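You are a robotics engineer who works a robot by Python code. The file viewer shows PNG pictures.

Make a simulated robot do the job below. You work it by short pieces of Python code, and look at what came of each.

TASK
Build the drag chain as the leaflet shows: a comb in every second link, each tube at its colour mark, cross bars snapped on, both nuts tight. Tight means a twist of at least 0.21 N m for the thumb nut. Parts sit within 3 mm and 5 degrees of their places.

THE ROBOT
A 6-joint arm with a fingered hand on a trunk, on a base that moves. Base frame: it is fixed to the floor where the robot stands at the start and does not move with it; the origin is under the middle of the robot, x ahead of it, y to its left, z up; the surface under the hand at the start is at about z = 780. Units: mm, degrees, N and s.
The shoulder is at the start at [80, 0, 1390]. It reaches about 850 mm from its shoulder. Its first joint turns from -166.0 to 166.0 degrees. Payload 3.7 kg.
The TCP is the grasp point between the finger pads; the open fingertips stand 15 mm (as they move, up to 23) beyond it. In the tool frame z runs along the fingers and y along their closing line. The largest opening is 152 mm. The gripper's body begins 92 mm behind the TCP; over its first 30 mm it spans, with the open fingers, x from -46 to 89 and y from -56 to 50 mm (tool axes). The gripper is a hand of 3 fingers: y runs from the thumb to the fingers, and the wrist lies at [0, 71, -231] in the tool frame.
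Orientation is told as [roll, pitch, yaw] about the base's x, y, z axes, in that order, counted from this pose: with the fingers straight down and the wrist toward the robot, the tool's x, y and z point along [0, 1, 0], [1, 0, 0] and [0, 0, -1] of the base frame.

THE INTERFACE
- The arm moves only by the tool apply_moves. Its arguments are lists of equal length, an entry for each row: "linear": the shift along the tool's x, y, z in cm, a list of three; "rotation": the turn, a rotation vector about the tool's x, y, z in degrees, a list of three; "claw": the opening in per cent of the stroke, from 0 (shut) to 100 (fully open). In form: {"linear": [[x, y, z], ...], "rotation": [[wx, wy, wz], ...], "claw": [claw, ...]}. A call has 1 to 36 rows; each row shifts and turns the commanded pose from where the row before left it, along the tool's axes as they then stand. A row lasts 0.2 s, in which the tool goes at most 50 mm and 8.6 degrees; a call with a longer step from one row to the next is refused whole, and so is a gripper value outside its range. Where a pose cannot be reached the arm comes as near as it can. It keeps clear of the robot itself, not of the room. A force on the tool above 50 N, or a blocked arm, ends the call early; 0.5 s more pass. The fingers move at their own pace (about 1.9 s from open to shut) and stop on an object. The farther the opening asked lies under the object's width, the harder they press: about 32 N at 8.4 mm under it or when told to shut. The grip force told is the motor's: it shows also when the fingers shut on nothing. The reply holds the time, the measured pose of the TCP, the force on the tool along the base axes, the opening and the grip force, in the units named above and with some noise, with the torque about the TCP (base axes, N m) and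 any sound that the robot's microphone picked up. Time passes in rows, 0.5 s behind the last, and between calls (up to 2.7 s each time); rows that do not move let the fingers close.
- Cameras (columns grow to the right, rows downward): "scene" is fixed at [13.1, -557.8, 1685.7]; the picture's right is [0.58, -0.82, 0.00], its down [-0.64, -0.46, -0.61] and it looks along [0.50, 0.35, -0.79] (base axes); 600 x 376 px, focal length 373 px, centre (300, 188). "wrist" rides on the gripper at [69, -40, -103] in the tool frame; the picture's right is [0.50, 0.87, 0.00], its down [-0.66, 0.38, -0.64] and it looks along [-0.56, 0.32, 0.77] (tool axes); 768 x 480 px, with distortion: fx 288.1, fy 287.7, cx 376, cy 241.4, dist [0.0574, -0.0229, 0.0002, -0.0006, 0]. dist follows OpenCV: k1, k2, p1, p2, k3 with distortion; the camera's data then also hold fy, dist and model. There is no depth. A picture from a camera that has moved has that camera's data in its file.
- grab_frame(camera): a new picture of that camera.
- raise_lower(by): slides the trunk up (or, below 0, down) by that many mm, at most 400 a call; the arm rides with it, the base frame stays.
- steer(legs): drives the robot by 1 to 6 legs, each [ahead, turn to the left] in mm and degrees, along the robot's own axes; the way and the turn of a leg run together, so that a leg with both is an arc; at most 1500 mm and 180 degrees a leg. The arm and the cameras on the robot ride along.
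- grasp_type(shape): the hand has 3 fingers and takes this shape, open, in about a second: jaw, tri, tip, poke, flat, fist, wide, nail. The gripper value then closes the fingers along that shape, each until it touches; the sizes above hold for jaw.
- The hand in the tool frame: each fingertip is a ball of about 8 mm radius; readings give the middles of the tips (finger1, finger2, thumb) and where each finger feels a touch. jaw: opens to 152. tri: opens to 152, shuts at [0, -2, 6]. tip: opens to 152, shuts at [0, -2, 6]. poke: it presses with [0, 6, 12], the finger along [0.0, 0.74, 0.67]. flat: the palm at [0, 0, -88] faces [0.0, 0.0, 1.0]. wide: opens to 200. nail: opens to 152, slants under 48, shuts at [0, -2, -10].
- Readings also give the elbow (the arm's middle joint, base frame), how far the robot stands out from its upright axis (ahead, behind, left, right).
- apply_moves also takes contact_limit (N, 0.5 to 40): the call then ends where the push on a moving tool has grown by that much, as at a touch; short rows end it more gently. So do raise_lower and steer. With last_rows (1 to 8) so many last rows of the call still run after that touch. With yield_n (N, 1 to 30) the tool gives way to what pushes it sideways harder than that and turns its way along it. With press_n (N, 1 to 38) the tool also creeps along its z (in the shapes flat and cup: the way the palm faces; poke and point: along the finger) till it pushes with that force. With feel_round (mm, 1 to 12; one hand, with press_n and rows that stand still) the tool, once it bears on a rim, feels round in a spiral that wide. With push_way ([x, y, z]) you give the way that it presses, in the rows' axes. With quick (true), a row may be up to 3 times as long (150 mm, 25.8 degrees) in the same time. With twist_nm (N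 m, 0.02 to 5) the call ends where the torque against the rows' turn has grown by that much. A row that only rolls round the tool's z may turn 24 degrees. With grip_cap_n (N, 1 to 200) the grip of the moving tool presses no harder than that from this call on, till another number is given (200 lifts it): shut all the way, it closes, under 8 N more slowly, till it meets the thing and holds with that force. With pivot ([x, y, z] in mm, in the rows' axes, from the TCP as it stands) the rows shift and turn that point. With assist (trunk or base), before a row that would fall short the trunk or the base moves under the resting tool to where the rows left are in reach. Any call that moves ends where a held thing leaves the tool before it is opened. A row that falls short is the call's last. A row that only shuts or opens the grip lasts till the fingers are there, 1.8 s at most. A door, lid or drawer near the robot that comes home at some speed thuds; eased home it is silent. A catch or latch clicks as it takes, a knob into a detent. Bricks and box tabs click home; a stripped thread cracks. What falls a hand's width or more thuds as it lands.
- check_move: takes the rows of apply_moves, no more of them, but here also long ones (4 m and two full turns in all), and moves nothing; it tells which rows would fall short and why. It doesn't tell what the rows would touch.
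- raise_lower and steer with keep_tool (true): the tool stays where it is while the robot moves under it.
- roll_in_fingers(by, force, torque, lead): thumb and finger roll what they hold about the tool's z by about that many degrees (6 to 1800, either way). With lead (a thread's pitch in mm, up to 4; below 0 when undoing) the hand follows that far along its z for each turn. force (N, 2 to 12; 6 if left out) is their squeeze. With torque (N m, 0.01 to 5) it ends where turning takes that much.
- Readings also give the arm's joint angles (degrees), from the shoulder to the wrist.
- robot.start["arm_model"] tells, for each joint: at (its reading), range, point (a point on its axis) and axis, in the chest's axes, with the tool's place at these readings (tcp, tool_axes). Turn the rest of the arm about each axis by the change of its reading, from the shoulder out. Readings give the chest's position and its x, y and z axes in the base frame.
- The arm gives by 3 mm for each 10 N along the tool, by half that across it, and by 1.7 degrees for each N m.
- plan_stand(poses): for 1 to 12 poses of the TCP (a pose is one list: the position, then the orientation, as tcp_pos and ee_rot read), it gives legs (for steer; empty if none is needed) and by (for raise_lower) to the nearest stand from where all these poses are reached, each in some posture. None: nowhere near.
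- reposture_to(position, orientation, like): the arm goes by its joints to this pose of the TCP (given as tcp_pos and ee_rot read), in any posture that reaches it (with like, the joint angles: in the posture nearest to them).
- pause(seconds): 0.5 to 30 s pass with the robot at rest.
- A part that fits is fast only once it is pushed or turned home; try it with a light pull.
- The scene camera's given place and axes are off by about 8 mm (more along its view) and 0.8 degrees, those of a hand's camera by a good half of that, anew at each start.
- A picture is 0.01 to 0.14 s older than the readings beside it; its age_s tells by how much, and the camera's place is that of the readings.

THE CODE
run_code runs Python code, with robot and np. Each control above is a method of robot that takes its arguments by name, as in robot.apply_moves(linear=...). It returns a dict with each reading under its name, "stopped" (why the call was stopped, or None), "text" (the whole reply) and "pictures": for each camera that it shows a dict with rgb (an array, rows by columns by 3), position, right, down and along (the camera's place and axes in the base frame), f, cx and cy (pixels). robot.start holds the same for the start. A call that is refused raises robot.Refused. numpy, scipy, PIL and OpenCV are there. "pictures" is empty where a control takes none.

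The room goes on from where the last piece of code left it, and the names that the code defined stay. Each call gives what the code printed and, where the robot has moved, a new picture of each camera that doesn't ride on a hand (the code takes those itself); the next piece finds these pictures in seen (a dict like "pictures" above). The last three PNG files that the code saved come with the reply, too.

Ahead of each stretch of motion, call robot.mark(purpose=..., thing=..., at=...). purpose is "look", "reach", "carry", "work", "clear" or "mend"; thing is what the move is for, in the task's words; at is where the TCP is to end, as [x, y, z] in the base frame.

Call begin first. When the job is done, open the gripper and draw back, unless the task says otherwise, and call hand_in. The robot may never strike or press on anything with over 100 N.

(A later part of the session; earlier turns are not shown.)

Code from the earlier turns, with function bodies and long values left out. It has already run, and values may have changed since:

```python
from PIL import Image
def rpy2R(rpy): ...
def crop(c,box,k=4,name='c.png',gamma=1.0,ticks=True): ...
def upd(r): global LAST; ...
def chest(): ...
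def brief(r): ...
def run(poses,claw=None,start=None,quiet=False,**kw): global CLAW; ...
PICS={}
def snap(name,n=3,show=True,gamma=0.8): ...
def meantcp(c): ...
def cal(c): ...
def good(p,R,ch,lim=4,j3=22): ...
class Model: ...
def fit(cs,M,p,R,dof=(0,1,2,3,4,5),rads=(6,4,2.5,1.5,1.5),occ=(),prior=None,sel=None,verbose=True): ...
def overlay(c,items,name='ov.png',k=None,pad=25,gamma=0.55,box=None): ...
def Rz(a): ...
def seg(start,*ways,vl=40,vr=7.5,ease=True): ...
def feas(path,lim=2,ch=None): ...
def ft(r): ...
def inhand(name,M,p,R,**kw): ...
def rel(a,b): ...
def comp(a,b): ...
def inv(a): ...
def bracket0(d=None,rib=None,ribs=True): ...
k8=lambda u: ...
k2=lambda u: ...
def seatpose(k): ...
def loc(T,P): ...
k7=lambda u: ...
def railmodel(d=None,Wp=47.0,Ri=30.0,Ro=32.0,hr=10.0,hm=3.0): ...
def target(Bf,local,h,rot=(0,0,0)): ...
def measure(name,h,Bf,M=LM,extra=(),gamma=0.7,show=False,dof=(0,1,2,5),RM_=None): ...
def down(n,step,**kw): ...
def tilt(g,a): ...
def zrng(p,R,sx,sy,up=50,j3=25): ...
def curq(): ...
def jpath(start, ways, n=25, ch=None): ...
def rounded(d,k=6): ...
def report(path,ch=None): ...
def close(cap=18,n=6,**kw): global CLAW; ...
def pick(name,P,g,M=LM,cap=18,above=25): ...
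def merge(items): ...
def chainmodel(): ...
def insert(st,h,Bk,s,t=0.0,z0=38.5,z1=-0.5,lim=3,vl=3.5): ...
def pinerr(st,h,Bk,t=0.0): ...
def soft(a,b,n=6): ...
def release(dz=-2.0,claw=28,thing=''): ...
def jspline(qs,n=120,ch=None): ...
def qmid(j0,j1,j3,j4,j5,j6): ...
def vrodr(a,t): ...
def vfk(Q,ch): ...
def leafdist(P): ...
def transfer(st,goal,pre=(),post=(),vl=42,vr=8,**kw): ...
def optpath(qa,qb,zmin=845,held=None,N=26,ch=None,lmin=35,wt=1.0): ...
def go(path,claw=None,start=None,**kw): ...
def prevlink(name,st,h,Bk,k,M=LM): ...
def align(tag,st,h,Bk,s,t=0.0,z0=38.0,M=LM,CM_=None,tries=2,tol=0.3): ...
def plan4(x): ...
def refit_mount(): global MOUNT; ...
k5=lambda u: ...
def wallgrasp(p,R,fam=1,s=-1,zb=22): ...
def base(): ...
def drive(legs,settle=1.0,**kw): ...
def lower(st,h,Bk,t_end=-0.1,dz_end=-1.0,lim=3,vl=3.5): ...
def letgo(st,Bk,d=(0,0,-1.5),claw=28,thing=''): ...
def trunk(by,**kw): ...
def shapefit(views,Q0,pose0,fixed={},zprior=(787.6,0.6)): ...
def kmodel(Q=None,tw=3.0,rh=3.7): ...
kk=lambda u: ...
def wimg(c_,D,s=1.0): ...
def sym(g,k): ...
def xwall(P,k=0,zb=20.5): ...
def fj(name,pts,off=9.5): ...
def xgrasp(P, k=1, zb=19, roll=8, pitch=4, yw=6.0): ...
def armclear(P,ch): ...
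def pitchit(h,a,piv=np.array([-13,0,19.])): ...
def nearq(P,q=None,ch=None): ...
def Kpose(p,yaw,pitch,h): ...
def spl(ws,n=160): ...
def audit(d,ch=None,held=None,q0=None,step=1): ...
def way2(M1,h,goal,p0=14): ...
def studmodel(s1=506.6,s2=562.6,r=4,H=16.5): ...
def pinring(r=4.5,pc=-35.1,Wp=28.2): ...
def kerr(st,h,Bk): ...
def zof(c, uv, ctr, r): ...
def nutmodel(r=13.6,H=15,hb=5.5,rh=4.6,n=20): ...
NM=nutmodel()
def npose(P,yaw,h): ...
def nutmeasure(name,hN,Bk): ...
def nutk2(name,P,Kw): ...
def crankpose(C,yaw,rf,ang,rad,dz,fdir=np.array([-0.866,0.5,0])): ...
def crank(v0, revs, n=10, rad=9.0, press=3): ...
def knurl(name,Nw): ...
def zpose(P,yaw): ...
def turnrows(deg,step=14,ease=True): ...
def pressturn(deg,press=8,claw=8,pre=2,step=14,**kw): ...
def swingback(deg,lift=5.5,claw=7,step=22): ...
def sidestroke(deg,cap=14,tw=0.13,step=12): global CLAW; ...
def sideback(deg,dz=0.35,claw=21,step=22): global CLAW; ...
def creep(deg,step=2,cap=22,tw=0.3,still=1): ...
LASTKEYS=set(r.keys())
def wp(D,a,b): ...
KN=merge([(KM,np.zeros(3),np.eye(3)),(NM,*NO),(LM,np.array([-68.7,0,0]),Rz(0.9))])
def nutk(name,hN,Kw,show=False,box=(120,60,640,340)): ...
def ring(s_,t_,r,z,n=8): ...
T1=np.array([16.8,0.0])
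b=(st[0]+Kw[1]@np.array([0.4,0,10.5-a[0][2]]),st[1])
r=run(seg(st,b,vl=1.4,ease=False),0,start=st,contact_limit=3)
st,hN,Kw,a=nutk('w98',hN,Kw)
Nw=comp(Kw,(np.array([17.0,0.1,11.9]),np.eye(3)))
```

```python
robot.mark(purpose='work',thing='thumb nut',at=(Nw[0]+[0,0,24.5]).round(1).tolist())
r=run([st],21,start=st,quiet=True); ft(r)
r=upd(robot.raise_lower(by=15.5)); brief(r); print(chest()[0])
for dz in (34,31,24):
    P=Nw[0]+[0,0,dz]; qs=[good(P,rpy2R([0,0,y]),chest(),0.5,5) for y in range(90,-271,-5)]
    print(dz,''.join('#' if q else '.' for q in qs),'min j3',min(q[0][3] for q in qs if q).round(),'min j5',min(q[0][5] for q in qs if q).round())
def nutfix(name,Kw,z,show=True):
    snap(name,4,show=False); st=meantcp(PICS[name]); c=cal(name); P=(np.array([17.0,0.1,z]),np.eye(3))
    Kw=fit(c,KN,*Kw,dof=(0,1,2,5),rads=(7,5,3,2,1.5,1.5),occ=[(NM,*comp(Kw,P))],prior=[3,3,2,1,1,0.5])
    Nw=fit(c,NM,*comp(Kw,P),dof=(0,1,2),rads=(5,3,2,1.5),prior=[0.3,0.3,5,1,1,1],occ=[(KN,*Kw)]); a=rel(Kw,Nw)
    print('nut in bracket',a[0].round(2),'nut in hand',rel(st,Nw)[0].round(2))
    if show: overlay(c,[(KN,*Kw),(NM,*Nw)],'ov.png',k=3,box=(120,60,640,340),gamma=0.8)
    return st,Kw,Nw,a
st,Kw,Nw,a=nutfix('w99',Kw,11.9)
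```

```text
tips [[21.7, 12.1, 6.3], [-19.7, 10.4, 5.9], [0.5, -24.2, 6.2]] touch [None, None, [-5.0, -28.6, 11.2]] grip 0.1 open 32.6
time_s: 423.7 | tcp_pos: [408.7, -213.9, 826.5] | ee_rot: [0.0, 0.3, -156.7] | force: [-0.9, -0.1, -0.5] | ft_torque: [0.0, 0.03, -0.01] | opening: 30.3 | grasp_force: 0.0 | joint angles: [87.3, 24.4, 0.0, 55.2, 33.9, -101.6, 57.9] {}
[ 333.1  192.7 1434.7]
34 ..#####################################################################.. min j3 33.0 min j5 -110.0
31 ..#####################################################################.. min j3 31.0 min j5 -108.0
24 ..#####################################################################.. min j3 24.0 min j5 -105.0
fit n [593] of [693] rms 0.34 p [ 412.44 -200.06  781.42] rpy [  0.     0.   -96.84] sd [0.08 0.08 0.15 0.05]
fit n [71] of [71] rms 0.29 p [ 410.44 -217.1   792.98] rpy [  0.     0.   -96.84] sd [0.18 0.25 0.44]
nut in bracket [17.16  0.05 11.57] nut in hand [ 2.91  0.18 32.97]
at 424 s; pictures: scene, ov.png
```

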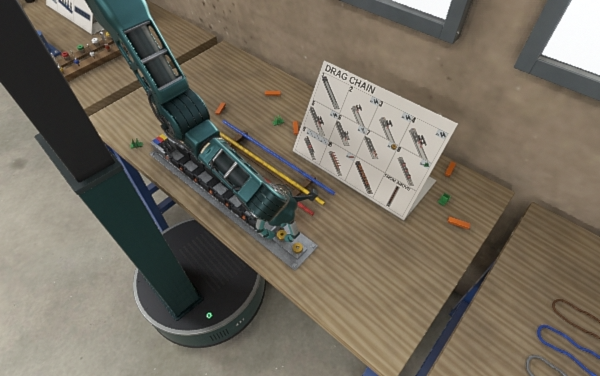

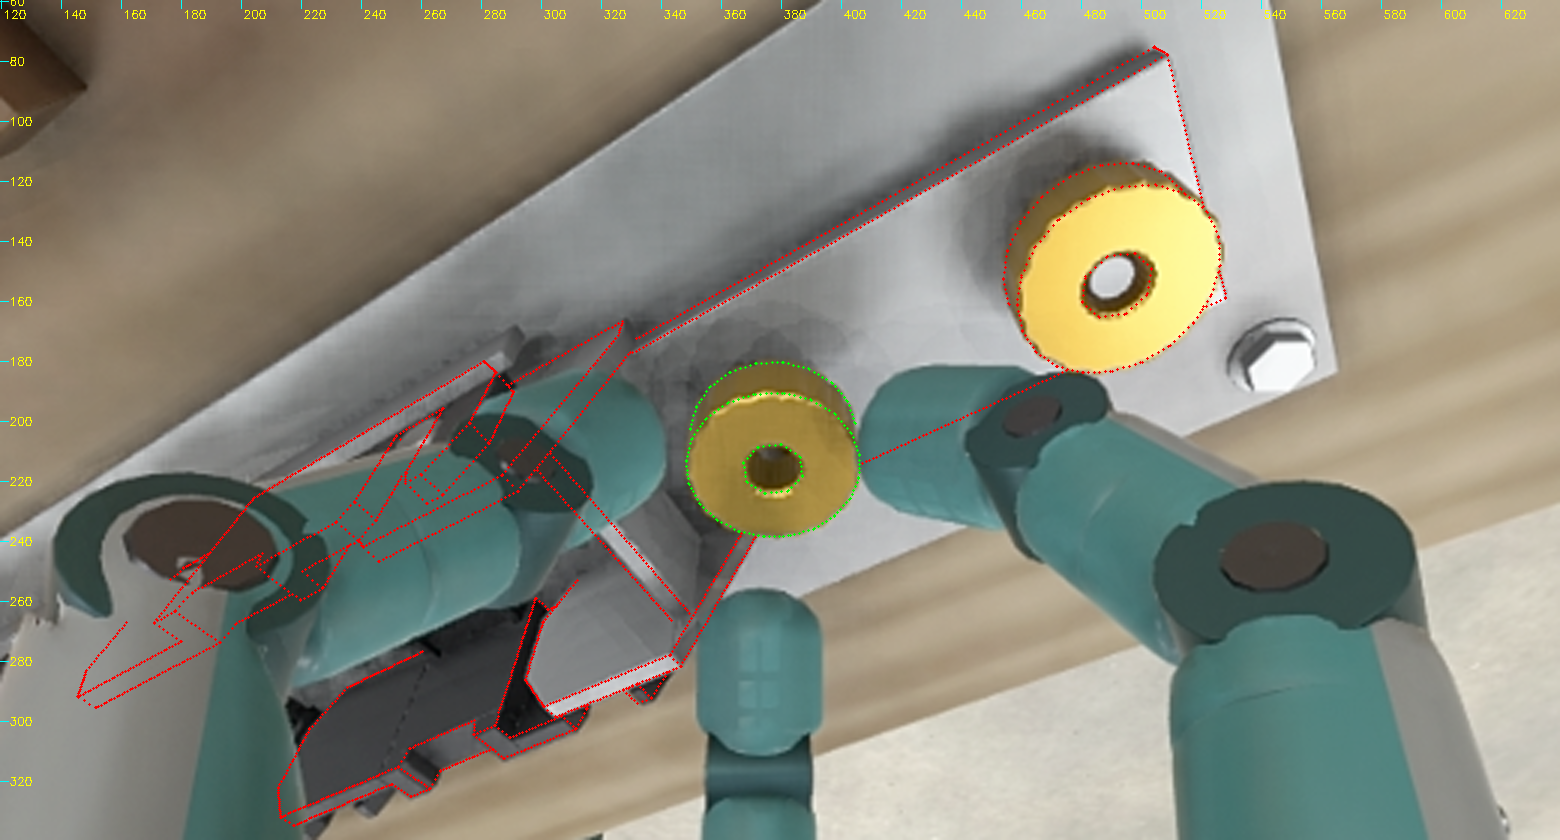

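```python
nh=rel(st,Nw)[0]; b=(st[0]+st[1]@np.array([nh[0]*0.7,nh[1],0]),st[1])
r=run(soft(st,b,3),7,start=st); ft(r)
r=pressturn(99,claw=7,pre=2,step=16)
r=swingback(332,lift=5.5,step=22); print('  back',r['tcp_pos'],r['ee_rot'],r['force'],r.get('touch'),r['stopped'],r['chest position'])
st,Kw,Nw,a=nutfix('w100',Kw,11.3)
```

```text
time_s: 425.2 | tcp_pos: [409.9, -215.7, 827.2] | ee_rot: [0.0, 0.3, -156.7] | force: [-0.5, -0.2, 0.1] | ft_torque: [-0.02, -0.05, 0.01] | opening: 8.8 | grasp_force: 0.2 | joint angles: [87.1, 24.7, 0.0, 54.7, 33.9, -101.4, 58.0] {"joints allow a turn about the tool's z of": [100.0, -240.0]}
   err [-0.   0.6  1.2] [0.07 0.04 0.04]
  tips [[12.5, 7.4, 5.9], [-11.9, 6.9, 5.6], [0.7, -14.2, 6.2]] touch None grip 0.2 open 8.8
time_s: 427.7 | tcp_pos: [409.9, -216.7, 825.7] | ee_rot: [-0.1, 0.1, 104.0] | force: [-1.4, 1.2, 8.8] | ft_torque: [0.09, 0.04, 0.06] | opening: 10.4 | grasp_force: 0.1 | joint angles: [81.5, 5.2, 0.0, 83.0, 14.7, -50.5, 157.0] {'touch': [[10.9, 6.5, 15.9], [-8.9, 5.6, 16.2], None], "joints allow a turn about the tool's z of": [10.0, -340.0]}
  tips [[12.5, 7.4, 5.9], [-10.7, 6.2, 5.6], [0.5, -12.8, 6.2]] touch [[10.9, 6.5, 15.9], [-8.9, 5.6, 16.2], None] grip 0.1 open 10.4
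  back [409.6, -217.2, 826.6] [-0.3, 0.1, 76.1] [-0.1, -0.3, -0.2] None None [333.3, 193.3, 1435.4]
fit n [523] of [587] rms 0.35 p [ 413.12 -200.95  781.38] rpy [  0.     0.   -97.11] sd [0.09 0.08 0.15 0.07]
fit n [24] of [24] rms 0.24 p [ 411.1  -217.9   790.45] rpy [  0.     0.   -97.11] sd [0.24 0.29 0.6 ]
nut in bracket [17.07  0.09  9.07] nut in hand [-1.21  0.08 35.44]
at 432 s; pictures: scene, ov.png
```

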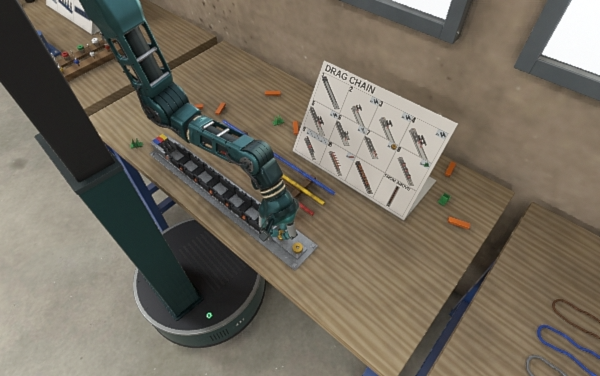

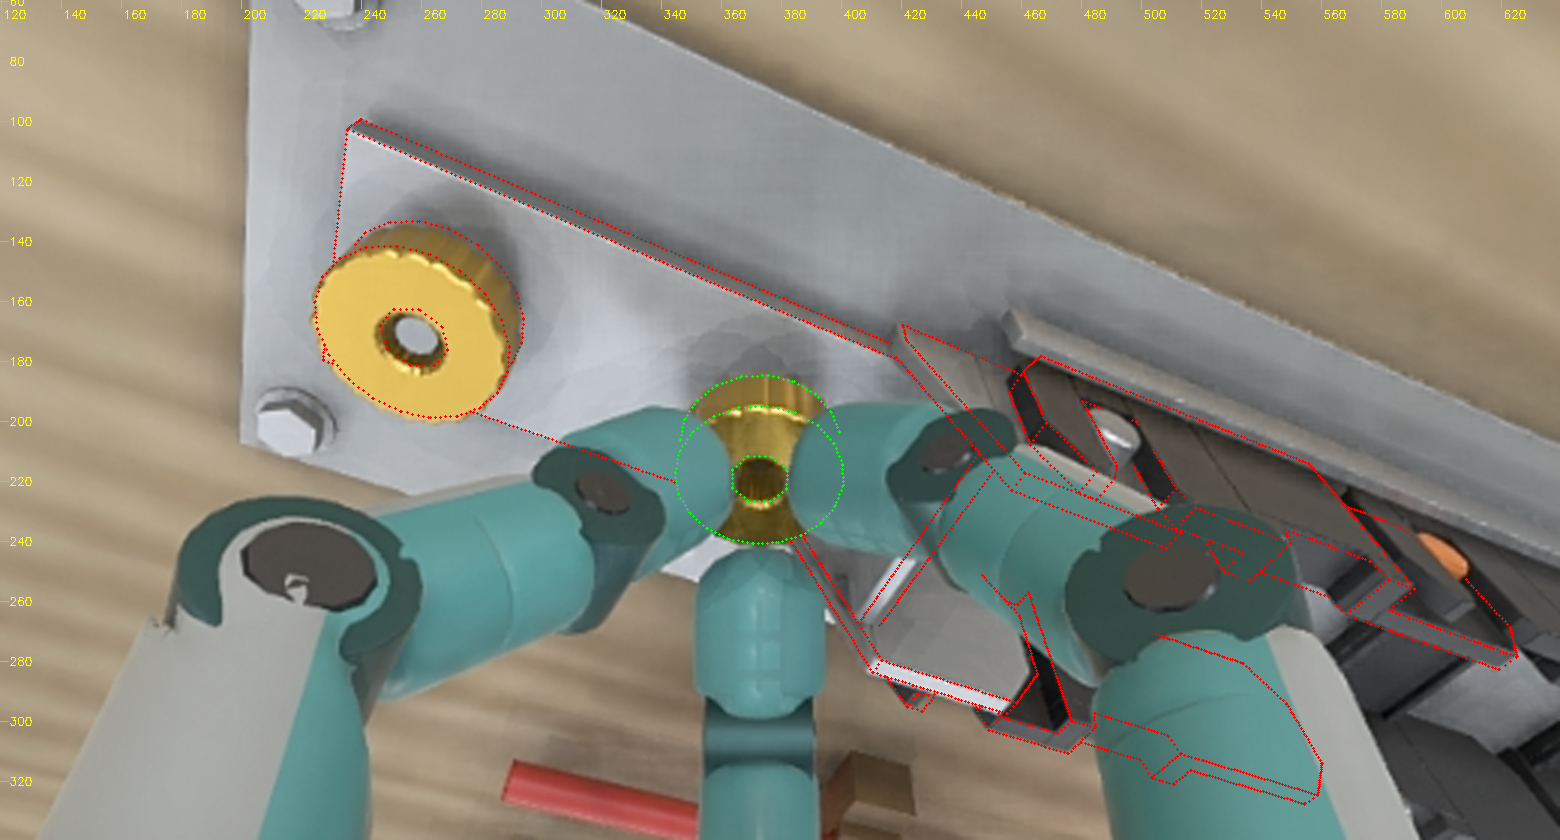

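```python
for i in range(2):
    r=pressturn(332,claw=7,pre=2,step=16)
    if r['stopped']: break
    r=swingback(332,lift=5.0,step=22); print('  back',r['tcp_pos'],r['ee_rot'],r['force'],r.get('touch'),r['stopped'])
    if r['stopped']: break
st,Kw,Nw,a=nutfix('w101',Kw,8,show=False)
Image.fromarray(np.hstack([crop(PICS[n],(345,175,405,250),12,None,0.6,False) for n in ('w100','w101')])).save('c.png')
```

```text
time_s: 437.2 | tcp_pos: [409.5, -215.1, 824.6] | ee_rot: [-0.3, -0.1, 104.3] | force: [-1.1, 3.5, 8.0] | ft_torque: [0.12, -0.04, 0.05] | opening: 11.8 | grasp_force: 0.1 | joint angles: [81.6, 5.2, 0.0, 82.8, 15.0, -50.5, 156.7] {'touch': [None, [-9.4, 6.1, 15.6], None], "joints allow a turn about the tool's z of": [10.0, -340.0]}
  tips [[12.5, 7.4, 5.9], [-12.4, 7.4, 6.0], [-0.2, -14.3, 5.9]] touch [None, [-9.4, 6.1, 15.6], None] grip 0.1 open 11.8
  back [410.6, -217.5, 825.5] [-0.3, 0.1, 76.1] [-0.1, 0.3, -0.5] None None
time_s: 446.6 | tcp_pos: [408.3, -217.3, 823.6] | ee_rot: [-0.2, -0.2, 104.4] | force: [-1.8, 2.4, 6.8] | ft_torque: [0.1, -0.06, 0.02] | opening: 11.0 | grasp_force: 0.1 | joint angles: [81.6, 5.4, 0.0, 82.5, 14.8, -50.4, 156.7] {'touch': [None, [-11.3, 6.6, 16.2], None], "joints allow a turn about the tool's z of": [10.0, -340.0]}
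  tips [[12.5, 7.4, 5.9], [-12.4, 7.4, 6.0], [-0.2, -14.3, 5.9]] touch [None, [-11.3, 6.6, 16.2], None] grip 0.1 open 11.0
  back [410.0, -216.6, 824.5] [0.0, 0.1, 76.3] [0.3, 0.6, -1.3] None None
fit n [524] of [583] rms 0.36 p [ 413.46 -200.63  782.02] rpy [  0.     0.   -96.87] sd [0.09 0.08 0.16 0.06]
fit n [21] of [21] rms 0.22 p [ 411.52 -217.55  789.39] rpy [  0.     0.   -96.87] sd [0.24 0.29 0.63]
nut in bracket [17.03  0.1   7.37] nut in hand [-1.91  0.15 35.53]
at 451 s; pictures: scene, c.png
```

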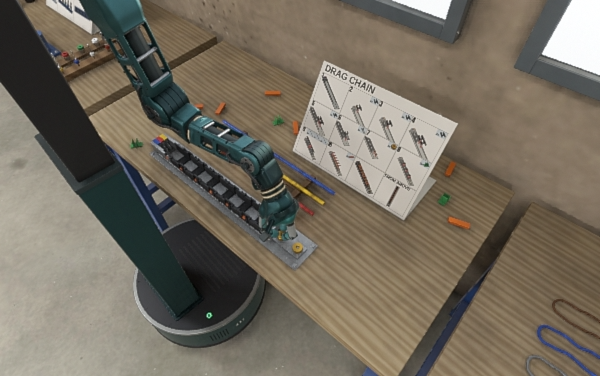

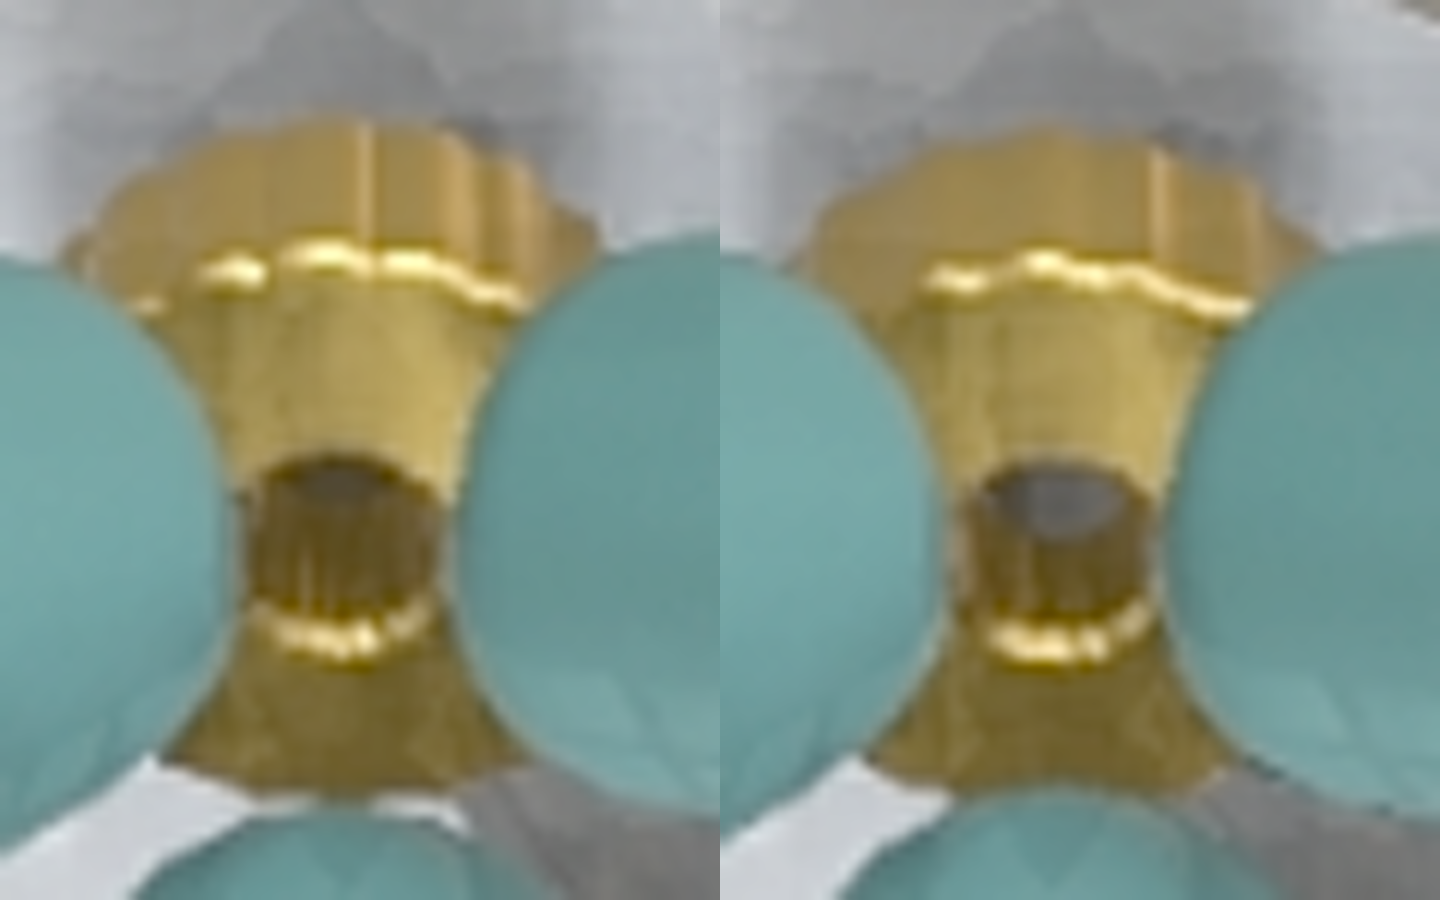

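```python
for i in range(2):
    r=pressturn(332,claw=7,pre=2,step=16)
    if r['stopped']: break
    r=swingback(332,lift=5.0,step=22); print('  back',r['tcp_pos'],r['ee_rot'],r['force'],r.get('touch'),r['stopped'])
    if r['stopped']: break
st,Kw,Nw,a=nutfix('w102',Kw,5.5,show=False)
Image.fromarray(np.hstack([crop(PICS[n],(345,175,405,250),8,None,0.6,False) for n in ('w101','w102','w86')])).save('c.png')
```

```text
time_s: 456.0 | tcp_pos: [408.6, -216.6, 822.7] | ee_rot: [-0.1, 0.0, 104.5] | force: [-0.8, 4.7, 8.9] | ft_torque: [0.14, -0.09, 0.04] | opening: 10.0 | grasp_force: 0.0 | joint angles: [81.7, 5.2, 0.0, 82.6, 15.2, -50.2, 156.2] {'touch': [None, [-10.2, 5.3, 16.7], None], "joints allow a turn about the tool's z of": [10.0, -340.0]}
  tips [[12.5, 7.4, 5.9], [-12.2, 6.9, 6.6], [-0.2, -14.3, 5.9]] touch [None, [-10.2, 5.3, 16.7], None] grip 0.0 open 10.0
  back [409.3, -216.8, 824.1] [0.0, 0.0, 76.5] [-0.4, 0.5, 0.5] None None
time_s: 465.4 | tcp_pos: [409.3, -217.4, 820.6] | ee_rot: [-0.1, 0.0, 104.5] | force: [-2.5, 3.6, 9.6] | ft_torque: [0.16, -0.06, 0.03] | opening: 11.2 | grasp_force: 0.1 | joint angles: [81.6, 5.4, 0.0, 81.9, 15.1, -49.8, 156.1] {'touch': [None, [-11.9, 6.4, 15.9], None], "joints allow a turn about the tool's z of": [10.0, -340.0]}
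  tips [[11.1, 6.4, 5.8], [-12.4, 7.3, 6.3], [-0.6, -12.6, 6.2]] touch [None, [-11.9, 6.4, 15.9], None] grip 0.1 open 11.2
  back [409.5, -218.0, 821.6] [0.0, 0.2, 76.4] [0.2, 0.4, 0.7] None None
fit n [459] of [573] rms 0.32 p [ 414.25 -201.42  780.52] rpy [  0.     0.   -97.26] sd [0.08 0.09 0.16 0.06]
fit n [17] of [17] rms 0.27 p [ 412.18 -218.22  785.9 ] rpy [  0.     0.   -97.26] sd [0.28 0.3  0.67]
nut in bracket [16.92  0.07  5.38] nut in hand [-2.81  0.72 35.64]
at 470 s; pictures: scene, c.png
```

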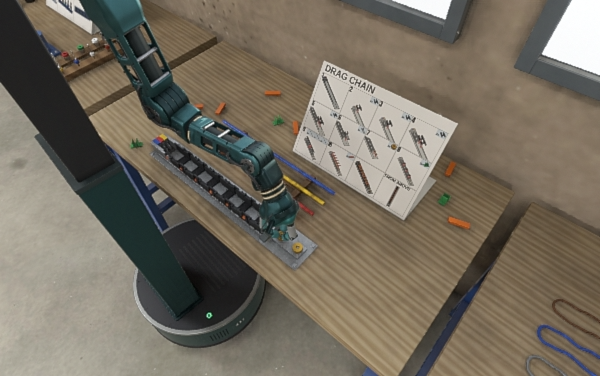

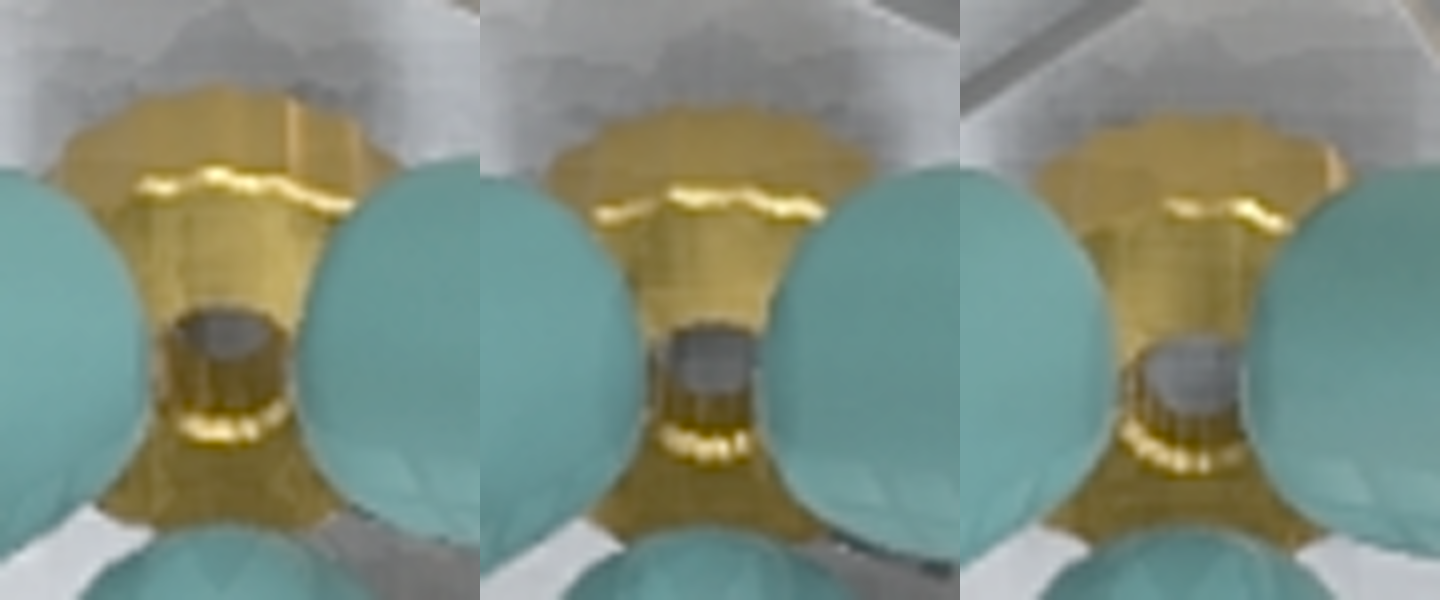

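```python
b=(st[0]+st[1]@np.array([-2.0,0.4,1.0]),st[1])
r=run(soft(st,b,2),7,start=st,quiet=True)
r=pressturn(226,press=10,claw=7,pre=2,step=14)
st,Kw,Nw,a=nutfix('w103',Kw,5.3,show=True)
Image.fromarray(np.hstack([crop(PICS[n],(345,175,405,250),8,None,0.6,False) for n in ('w102','w103','w86')])).save('c.png')
```

```text
time_s: 474.8 | tcp_pos: [408.7, -220.4, 821.5] | ee_rot: [0.2, -0.1, -149.6] | force: [-3.7, -3.3, 8.1] | ft_torque: [0.05, 0.12, 0.07] | opening: 10.0 | grasp_force: 0.0 | joint angles: [86.3, 28.1, 0.0, 47.3, 30.9, -101.1, 50.4] {'touch': [None, [-9.9, 5.6, 15.7], None], "joints allow a turn about the tool's z of": [110.0, -230.0]}
  tips [[12.3, 7.8, 6.4], [-12.1, 7.6, 6.0], [0.1, -13.9, 6.8]] touch [None, [-9.9, 5.6, 15.7], None] grip 0.0 open 10.0
fit n [445] of [739] rms 0.32 p [ 415.09 -201.06  781.37] rpy [  0.     0.   -96.97] sd [0.11 0.1  0.17 0.09]
fit n [23] of [33] rms 0.26 p [ 413.12 -217.98  784.54] rpy [  0.     0.   -96.97] sd [0.28 0.29 0.86]
nut in bracket [17.03  0.1   3.17] nut in hand [-0.09 -4.89 36.01]
at 475 s; pictures: scene, ov.png, c.png
```

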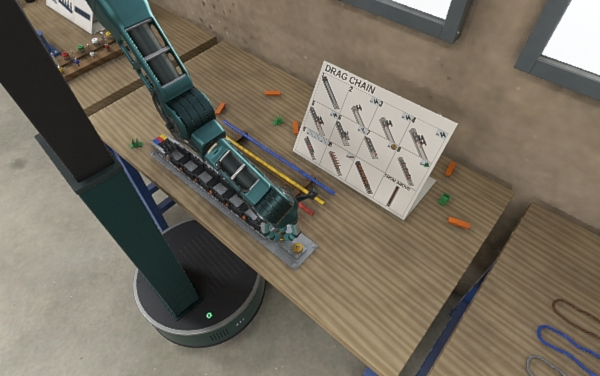

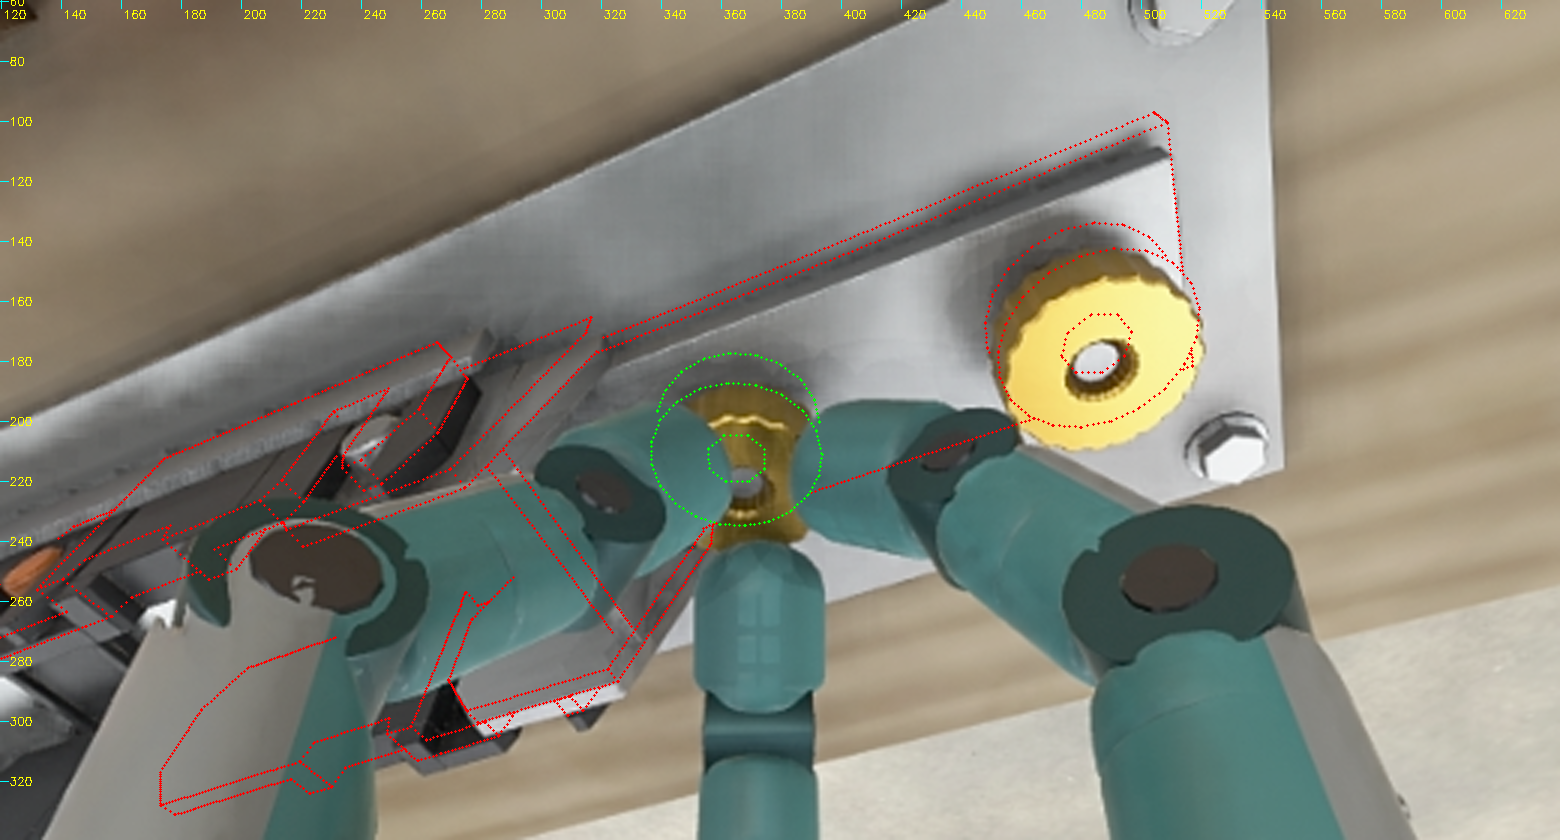

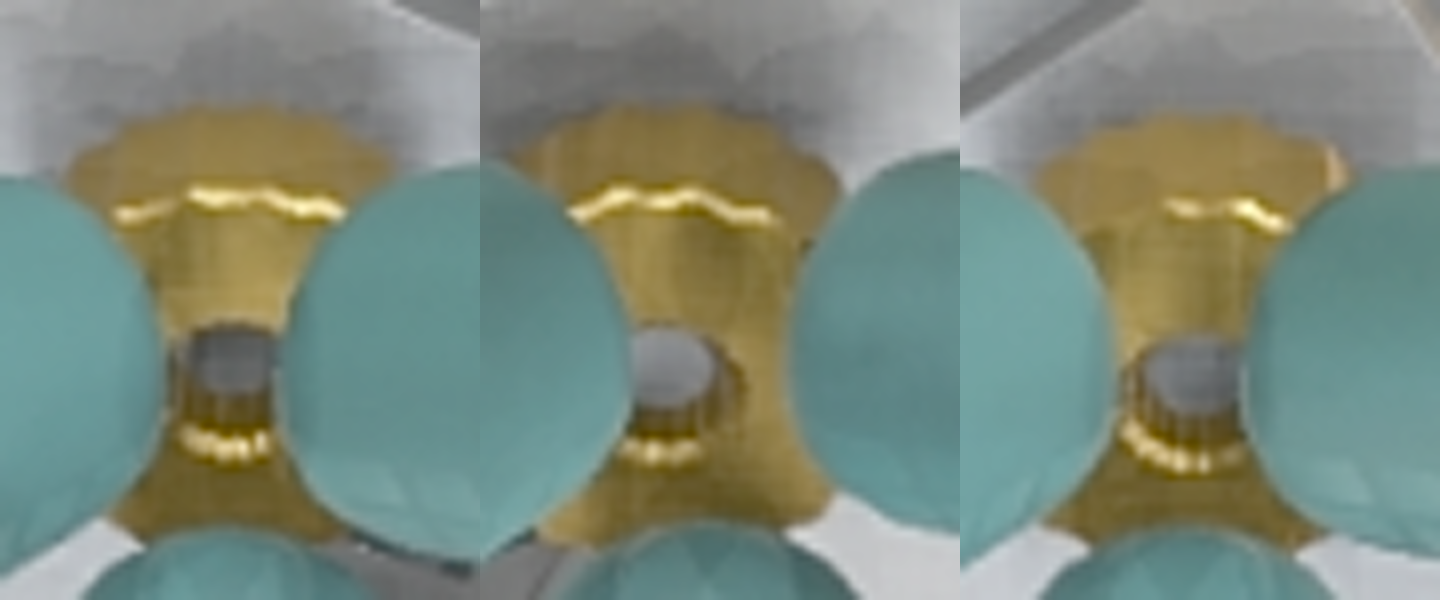

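```python
Kw=(np.array([412.6,-200.1,781.3]),Rz(-96.85))
r=upd(robot.apply_moves(linear=[[0,0,0]]*3,rotation=[[0,0,3.]]*3,claw=[7]*3,press_n=11)); brief(r); ft(r)
st,Kw,Nw,a=nutfix('w104',Kw,5.3,show=True)
Image.fromarray(np.hstack([crop(PICS[n],(345,180,405,245),12,None,0.6,False) for n in ('w103','w104')])).save('c.png')
```

```text
time_s: 475.7 | tcp_pos: [409.3, -219.8, 820.0] | ee_rot: [0.4, -0.1, -158.4] | force: [-2.4, -1.7, 10.3] | ft_torque: [0.01, 0.11, 0.09] | opening: 11.2 | grasp_force: 0.1 | joint angles: [87.2, 25.6, 0.0, 51.7, 34.1, -98.4, 57.8] {'touch': [None, [-9.7, 4.5, 15.1], [-0.4, -16.5, 15.7]], "joints allow a turn about the tool's z of": [100.0, -240.0]}
  tips [[12.3, 7.8, 6.4], [-10.3, 5.8, 6.3], [0.7, -14.7, 5.5]] touch [None, [-9.7, 4.5, 15.1], [-0.4, -16.5, 15.7]] grip 0.1 open 11.2
fit n [555] of [691] rms 0.34 p [ 412.62 -199.96  781.23] rpy [  0.     0.   -97.58] sd [0.07 0.07 0.15 0.05]
fit n [18] of [18] rms 0.2 p [ 410.48 -216.83  787.8 ] rpy [  0.     0.   -97.58] sd [0.27 0.29 0.65]
nut in bracket [17.    0.1   6.57] nut in hand [-3.   -2.64 32.17]
at 476 s; pictures: scene, ov.png, c.png
```

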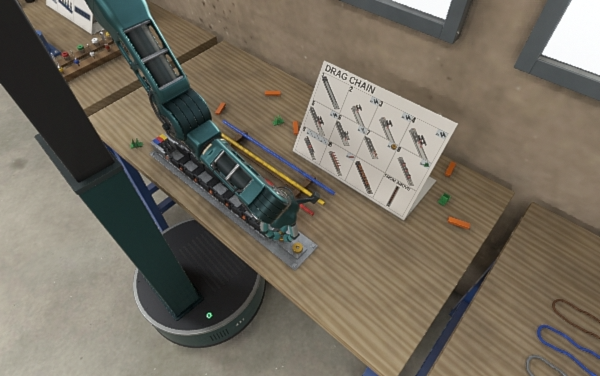

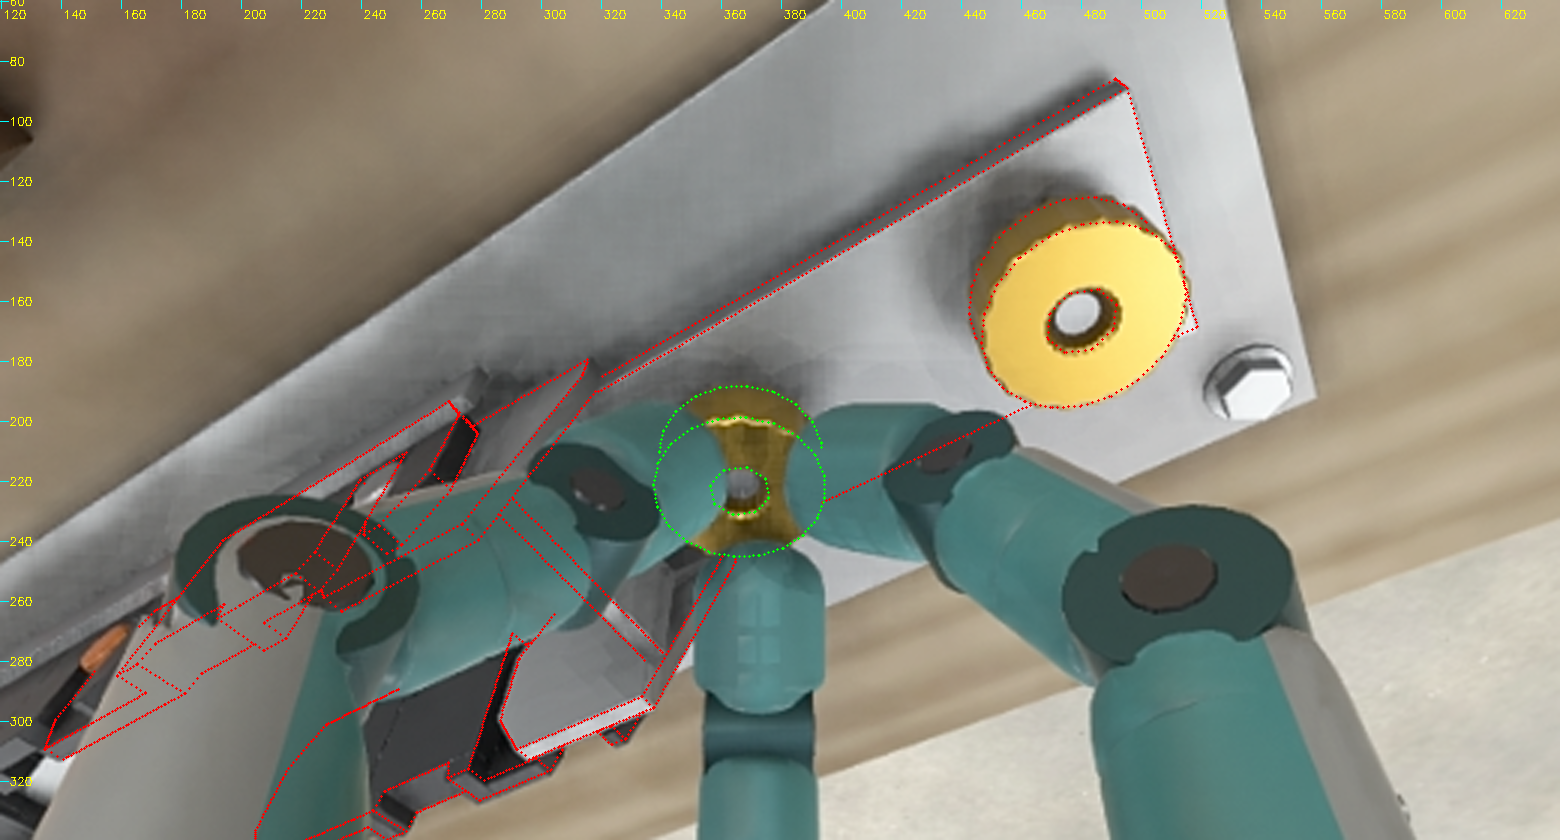

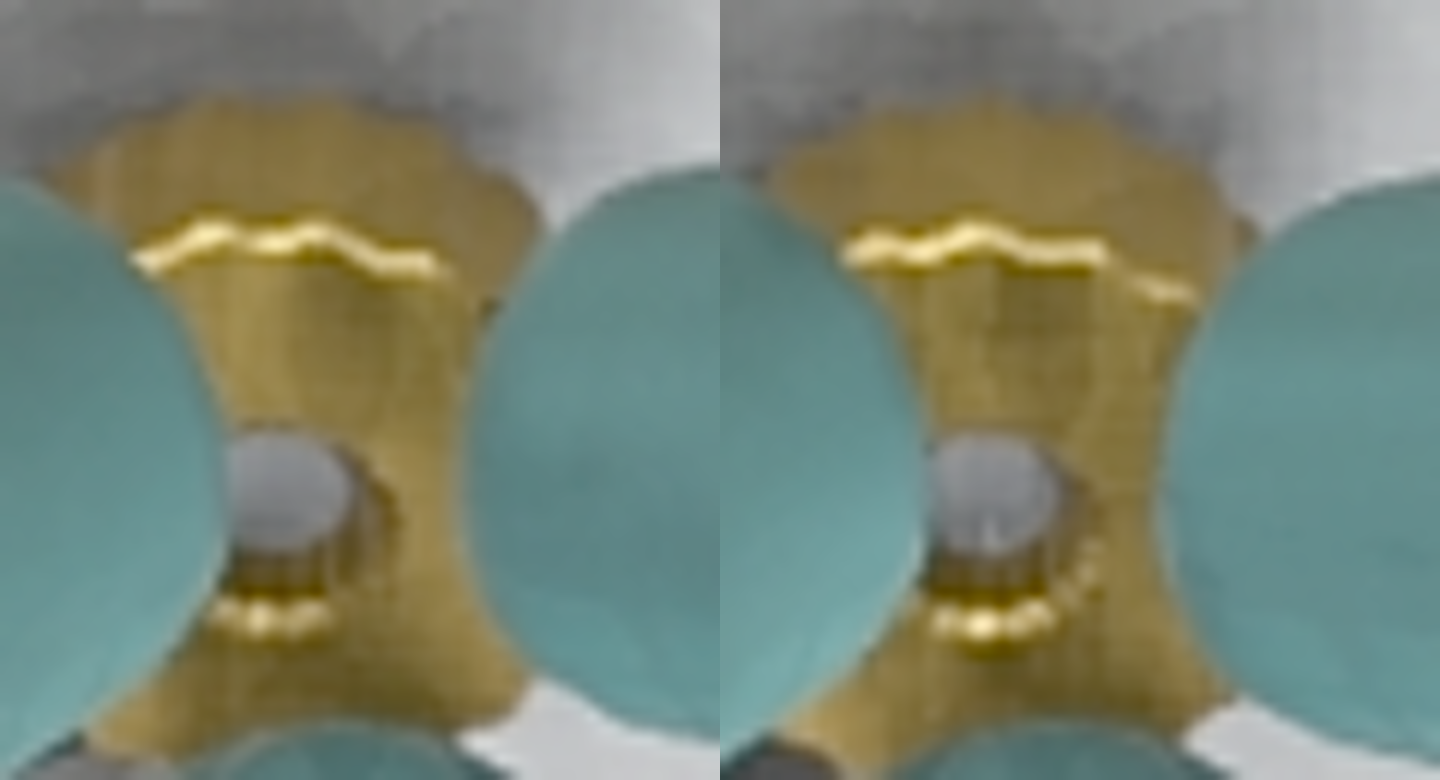

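```python
R2=rpy2R([0,0,207]); tgt=Nw[0]+Kw[1]@np.array([0.9,0,0])
up=(st[0]+[0,0,5.5],st[1]); b=(np.array([tgt[0],tgt[1],up[0][2]]),R2)
r=run([up]+soft(up,b,3),[7,19,19,19],start=st); ft(r)
st,Kw,Nw,a=nutfix('w105',Kw,5.3,show=False)
nh=rel(st,Nw)[0]; tgt=Nw[0]+Kw[1]@np.array([0.9,0,0]); e=tgt[:2]-st[0][:2]; print('offset',e.round(2))
b=(np.array([*(st[0][:2]+0.6*e),Kw[0][2]+5.4+18.0]),R2)
r=run(seg(st,b,vl=3,ease=False),19,start=st,contact_limit=2.5); ft(r)
st,Kw,Nw,a=nutfix('w106',Kw,5.3,show=True)
```

```text
time_s: 476.8 | tcp_pos: [412.1, -214.7, 821.1] | ee_rot: [-0.1, 0.2, -153.3] | force: [-0.6, 0.6, -0.2] | ft_torque: [0.0, 0.0, 0.0] | opening: 28.8 | grasp_force: 0.0 | joint angles: [86.4, 25.7, 0.0, 51.8, 32.6, -101.2, 54.7] {"joints allow a turn about the tool's z of": [110.0, -230.0]}
   err [ 1.7  3.  -4.4] [ 0.18 -0.13 -0.3 ]
  tips [[18.9, 10.3, 6.4], [-21.5, 12.2, 6.5], [0.1, -23.1, 5.2]] touch None grip 0.0 open 28.8
fit n [556] of [640] rms 0.35 p [ 412.26 -199.93  781.71] rpy [  0.     0.   -96.49] sd [0.08 0.09 0.14 0.06]
fit n [61] of [61] rms 0.3 p [ 410.46 -216.89  788.08] rpy [  0.     0.   -96.49] sd [0.2  0.25 0.46]
nut in bracket [17.05  0.13  6.37] nut in hand [ 0.67  3.27 32.67]
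offset [-2.66 -2.86]
time_s: 478.6 | tcp_pos: [410.8, -215.7, 809.8] | ee_rot: [-0.1, 0.3, -153.0] | force: [-0.8, -2.4, 1.1] | ft_torque: [-0.01, -0.01, -0.05] | opening: 28.0 | grasp_force: 0.0 | joint angles: [86.6, 27.5, 0.0, 45.8, 32.0, -98.0, 51.9] {'stopped': "stopped in row 6: the force on the tool changed by as much as was asked; the commanded pose now lies on the row's line, as far along as the tool got", 'touch': [None, None, [-5.0, -28.0, 9.4]], "joints allow a turn about the tool's z of": [110.0, -50.0], 'stopped in row 6': "the force on the tool changed by as much as was asked; the commanded pose now lies on the row's line, as far along as the tool got"}
   err [-0.6  0.9  4.7] [ 0.23 -0.22  0.  ]
  tips [[18.9, 10.3, 6.4], [-21.5, 12.2, 6.5], [0.2, -20.9, 5.6]] touch [None, None, [-5.0, -28.0, 9.4]] grip 0.0 open 28.0
fit n [474] of [556] rms 0.35 p [ 413.02 -199.29  782.05] rpy [  0.     0.   -96.77] sd [0.07 0.08 0.13 0.06]
fit n [59] of [59] rms 0.33 p [ 411.04 -216.33  788.38] rpy [  0.     0.   -96.77] sd [0.2  0.25 0.42]
nut in bracket [17.16  0.04  6.33] nut in hand [ 0.32  0.54 21.32]
at 479 s; pictures: scene, ov.png
```

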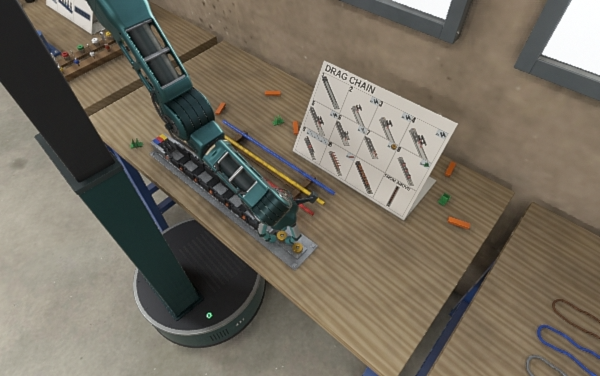

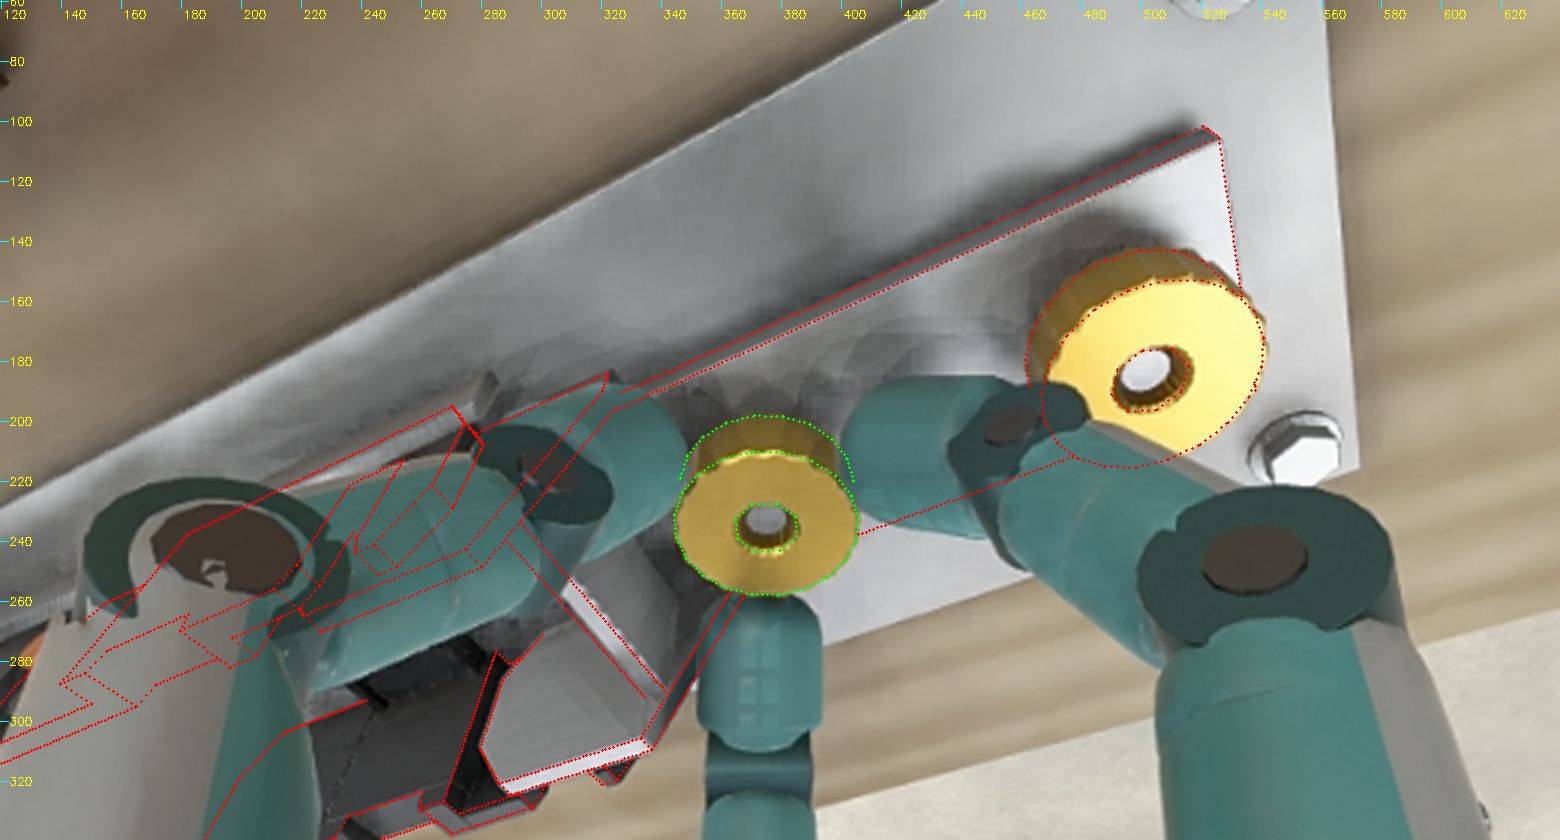

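```python
Kh=rel(st,Kw); print('touch in bracket',loc(Kh,[-5,-28,9.4]).round(1),'tcp',rel(Kw,st)[0].round(1))
b=(st[0]+Kw[1]@np.array([2.2,0,-2.0]),st[1])
r=run(soft(st,b,2),17,start=st,quiet=True); ft(r)
r=close(26,n=4)
snap('w107',3,show=False); st=meantcp(PICS['w107'])
Nw=fit(cal('w107'),NM,*Nw,dof=(0,1,2),rads=(5,3,2,1.5),prior=[3,3,1,1,1,1]); nh=rel(st,Nw)[0]; print('nut in hand',nh.round(2))
def creep(deg,step=2,cap=26,tw=0.3,still=1,**kw):
    n=int(round(deg/step)); W=[[0,0,float(step)]]*n+[[0,0,0]]*still
    r=upd(robot.apply_moves(linear=[[0,0,0]]*len(W),rotation=W,claw=[0]*len(W),twist_nm=tw,grip_cap_n=cap,**kw))
    print(r['time_s'],r['tcp_pos'],r['ee_rot'],'F',r['force'],'T',r['ft_torque'],'grip',r['grasp_force'],r['stopped'],[k for k in r if k not in LASTKEYS]); ft(r); return r
r=creep(8,pivot=[float(nh[0]),float(nh[1]),0.])
snap('w108',3,show=False)
Image.fromarray(np.hstack([crop(PICS[n],(335,185,415,275),9,None,0.7,False) for n in ('w107','w108')])).save('c.png')
```

```text
touch in bracket [[-3.1 20.8 18.4]] tcp [16.7  0.3 27.6]
  tips [[18.5, 11.1, 7.3], [-19.6, 10.6, 5.7], [0.2, -20.9, 5.6]] touch [None, None, [-3.4, -25.0, 7.9]] grip 0.0 open 25.4
time_s: 480.4 | tcp_pos: [410.2, -215.6, 806.9] | ee_rot: [-0.2, 0.3, -152.9] | force: [0.2, -0.6, 0.2] | ft_torque: [-0.03, 0.04, 0.0] | opening: 19.2 | grasp_force: 18.2 | joint angles: [86.6, 28.2, 0.0, 43.9, 31.9, -97.1, 51.3] {'mean force': [0.14, -0.11, 0.64], 'touch': [[12.3, 5.9, 7.0], [-11.8, 6.8, 6.1], [1.5, -12.5, 6.5]], "joints allow a turn about the tool's z of": [110.0, -30.0]}
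  tips [[15.6, 8.3, 5.5], [-17.3, 9.2, 6.1], [0.2, -18.5, 6.1]] touch [[12.3, 5.9, 7.0], [-11.8, 6.8, 6.1], [1.5, -12.5, 6.5]] grip 18.2 open 19.2
fit n [43] of [43] rms 0.28 p [ 410.76 -216.98  788.53] rpy [  0.     0.   -96.77] sd [0.3  0.51 0.71]
nut in hand [ 0.09 -0.11 18.26]
482.4 [411.7, -216.9, 806.6] [-0.3, 0.2, -160.7] F [0.8, 3.7, -1.2] T [-0.03, 0.02, 0.12] grip 26.2 None []
  tips [[15.6, 8.3, 5.5], [-16.5, 9.2, 6.5], [-0.2, -17.7, 5.9]] touch [[11.9, 7.2, 5.7], [-10.9, 7.6, 5.7], [0.8, -11.9, 6.1]] grip 26.2 open 19.9
at 482 s; pictures: scene, c.png
```

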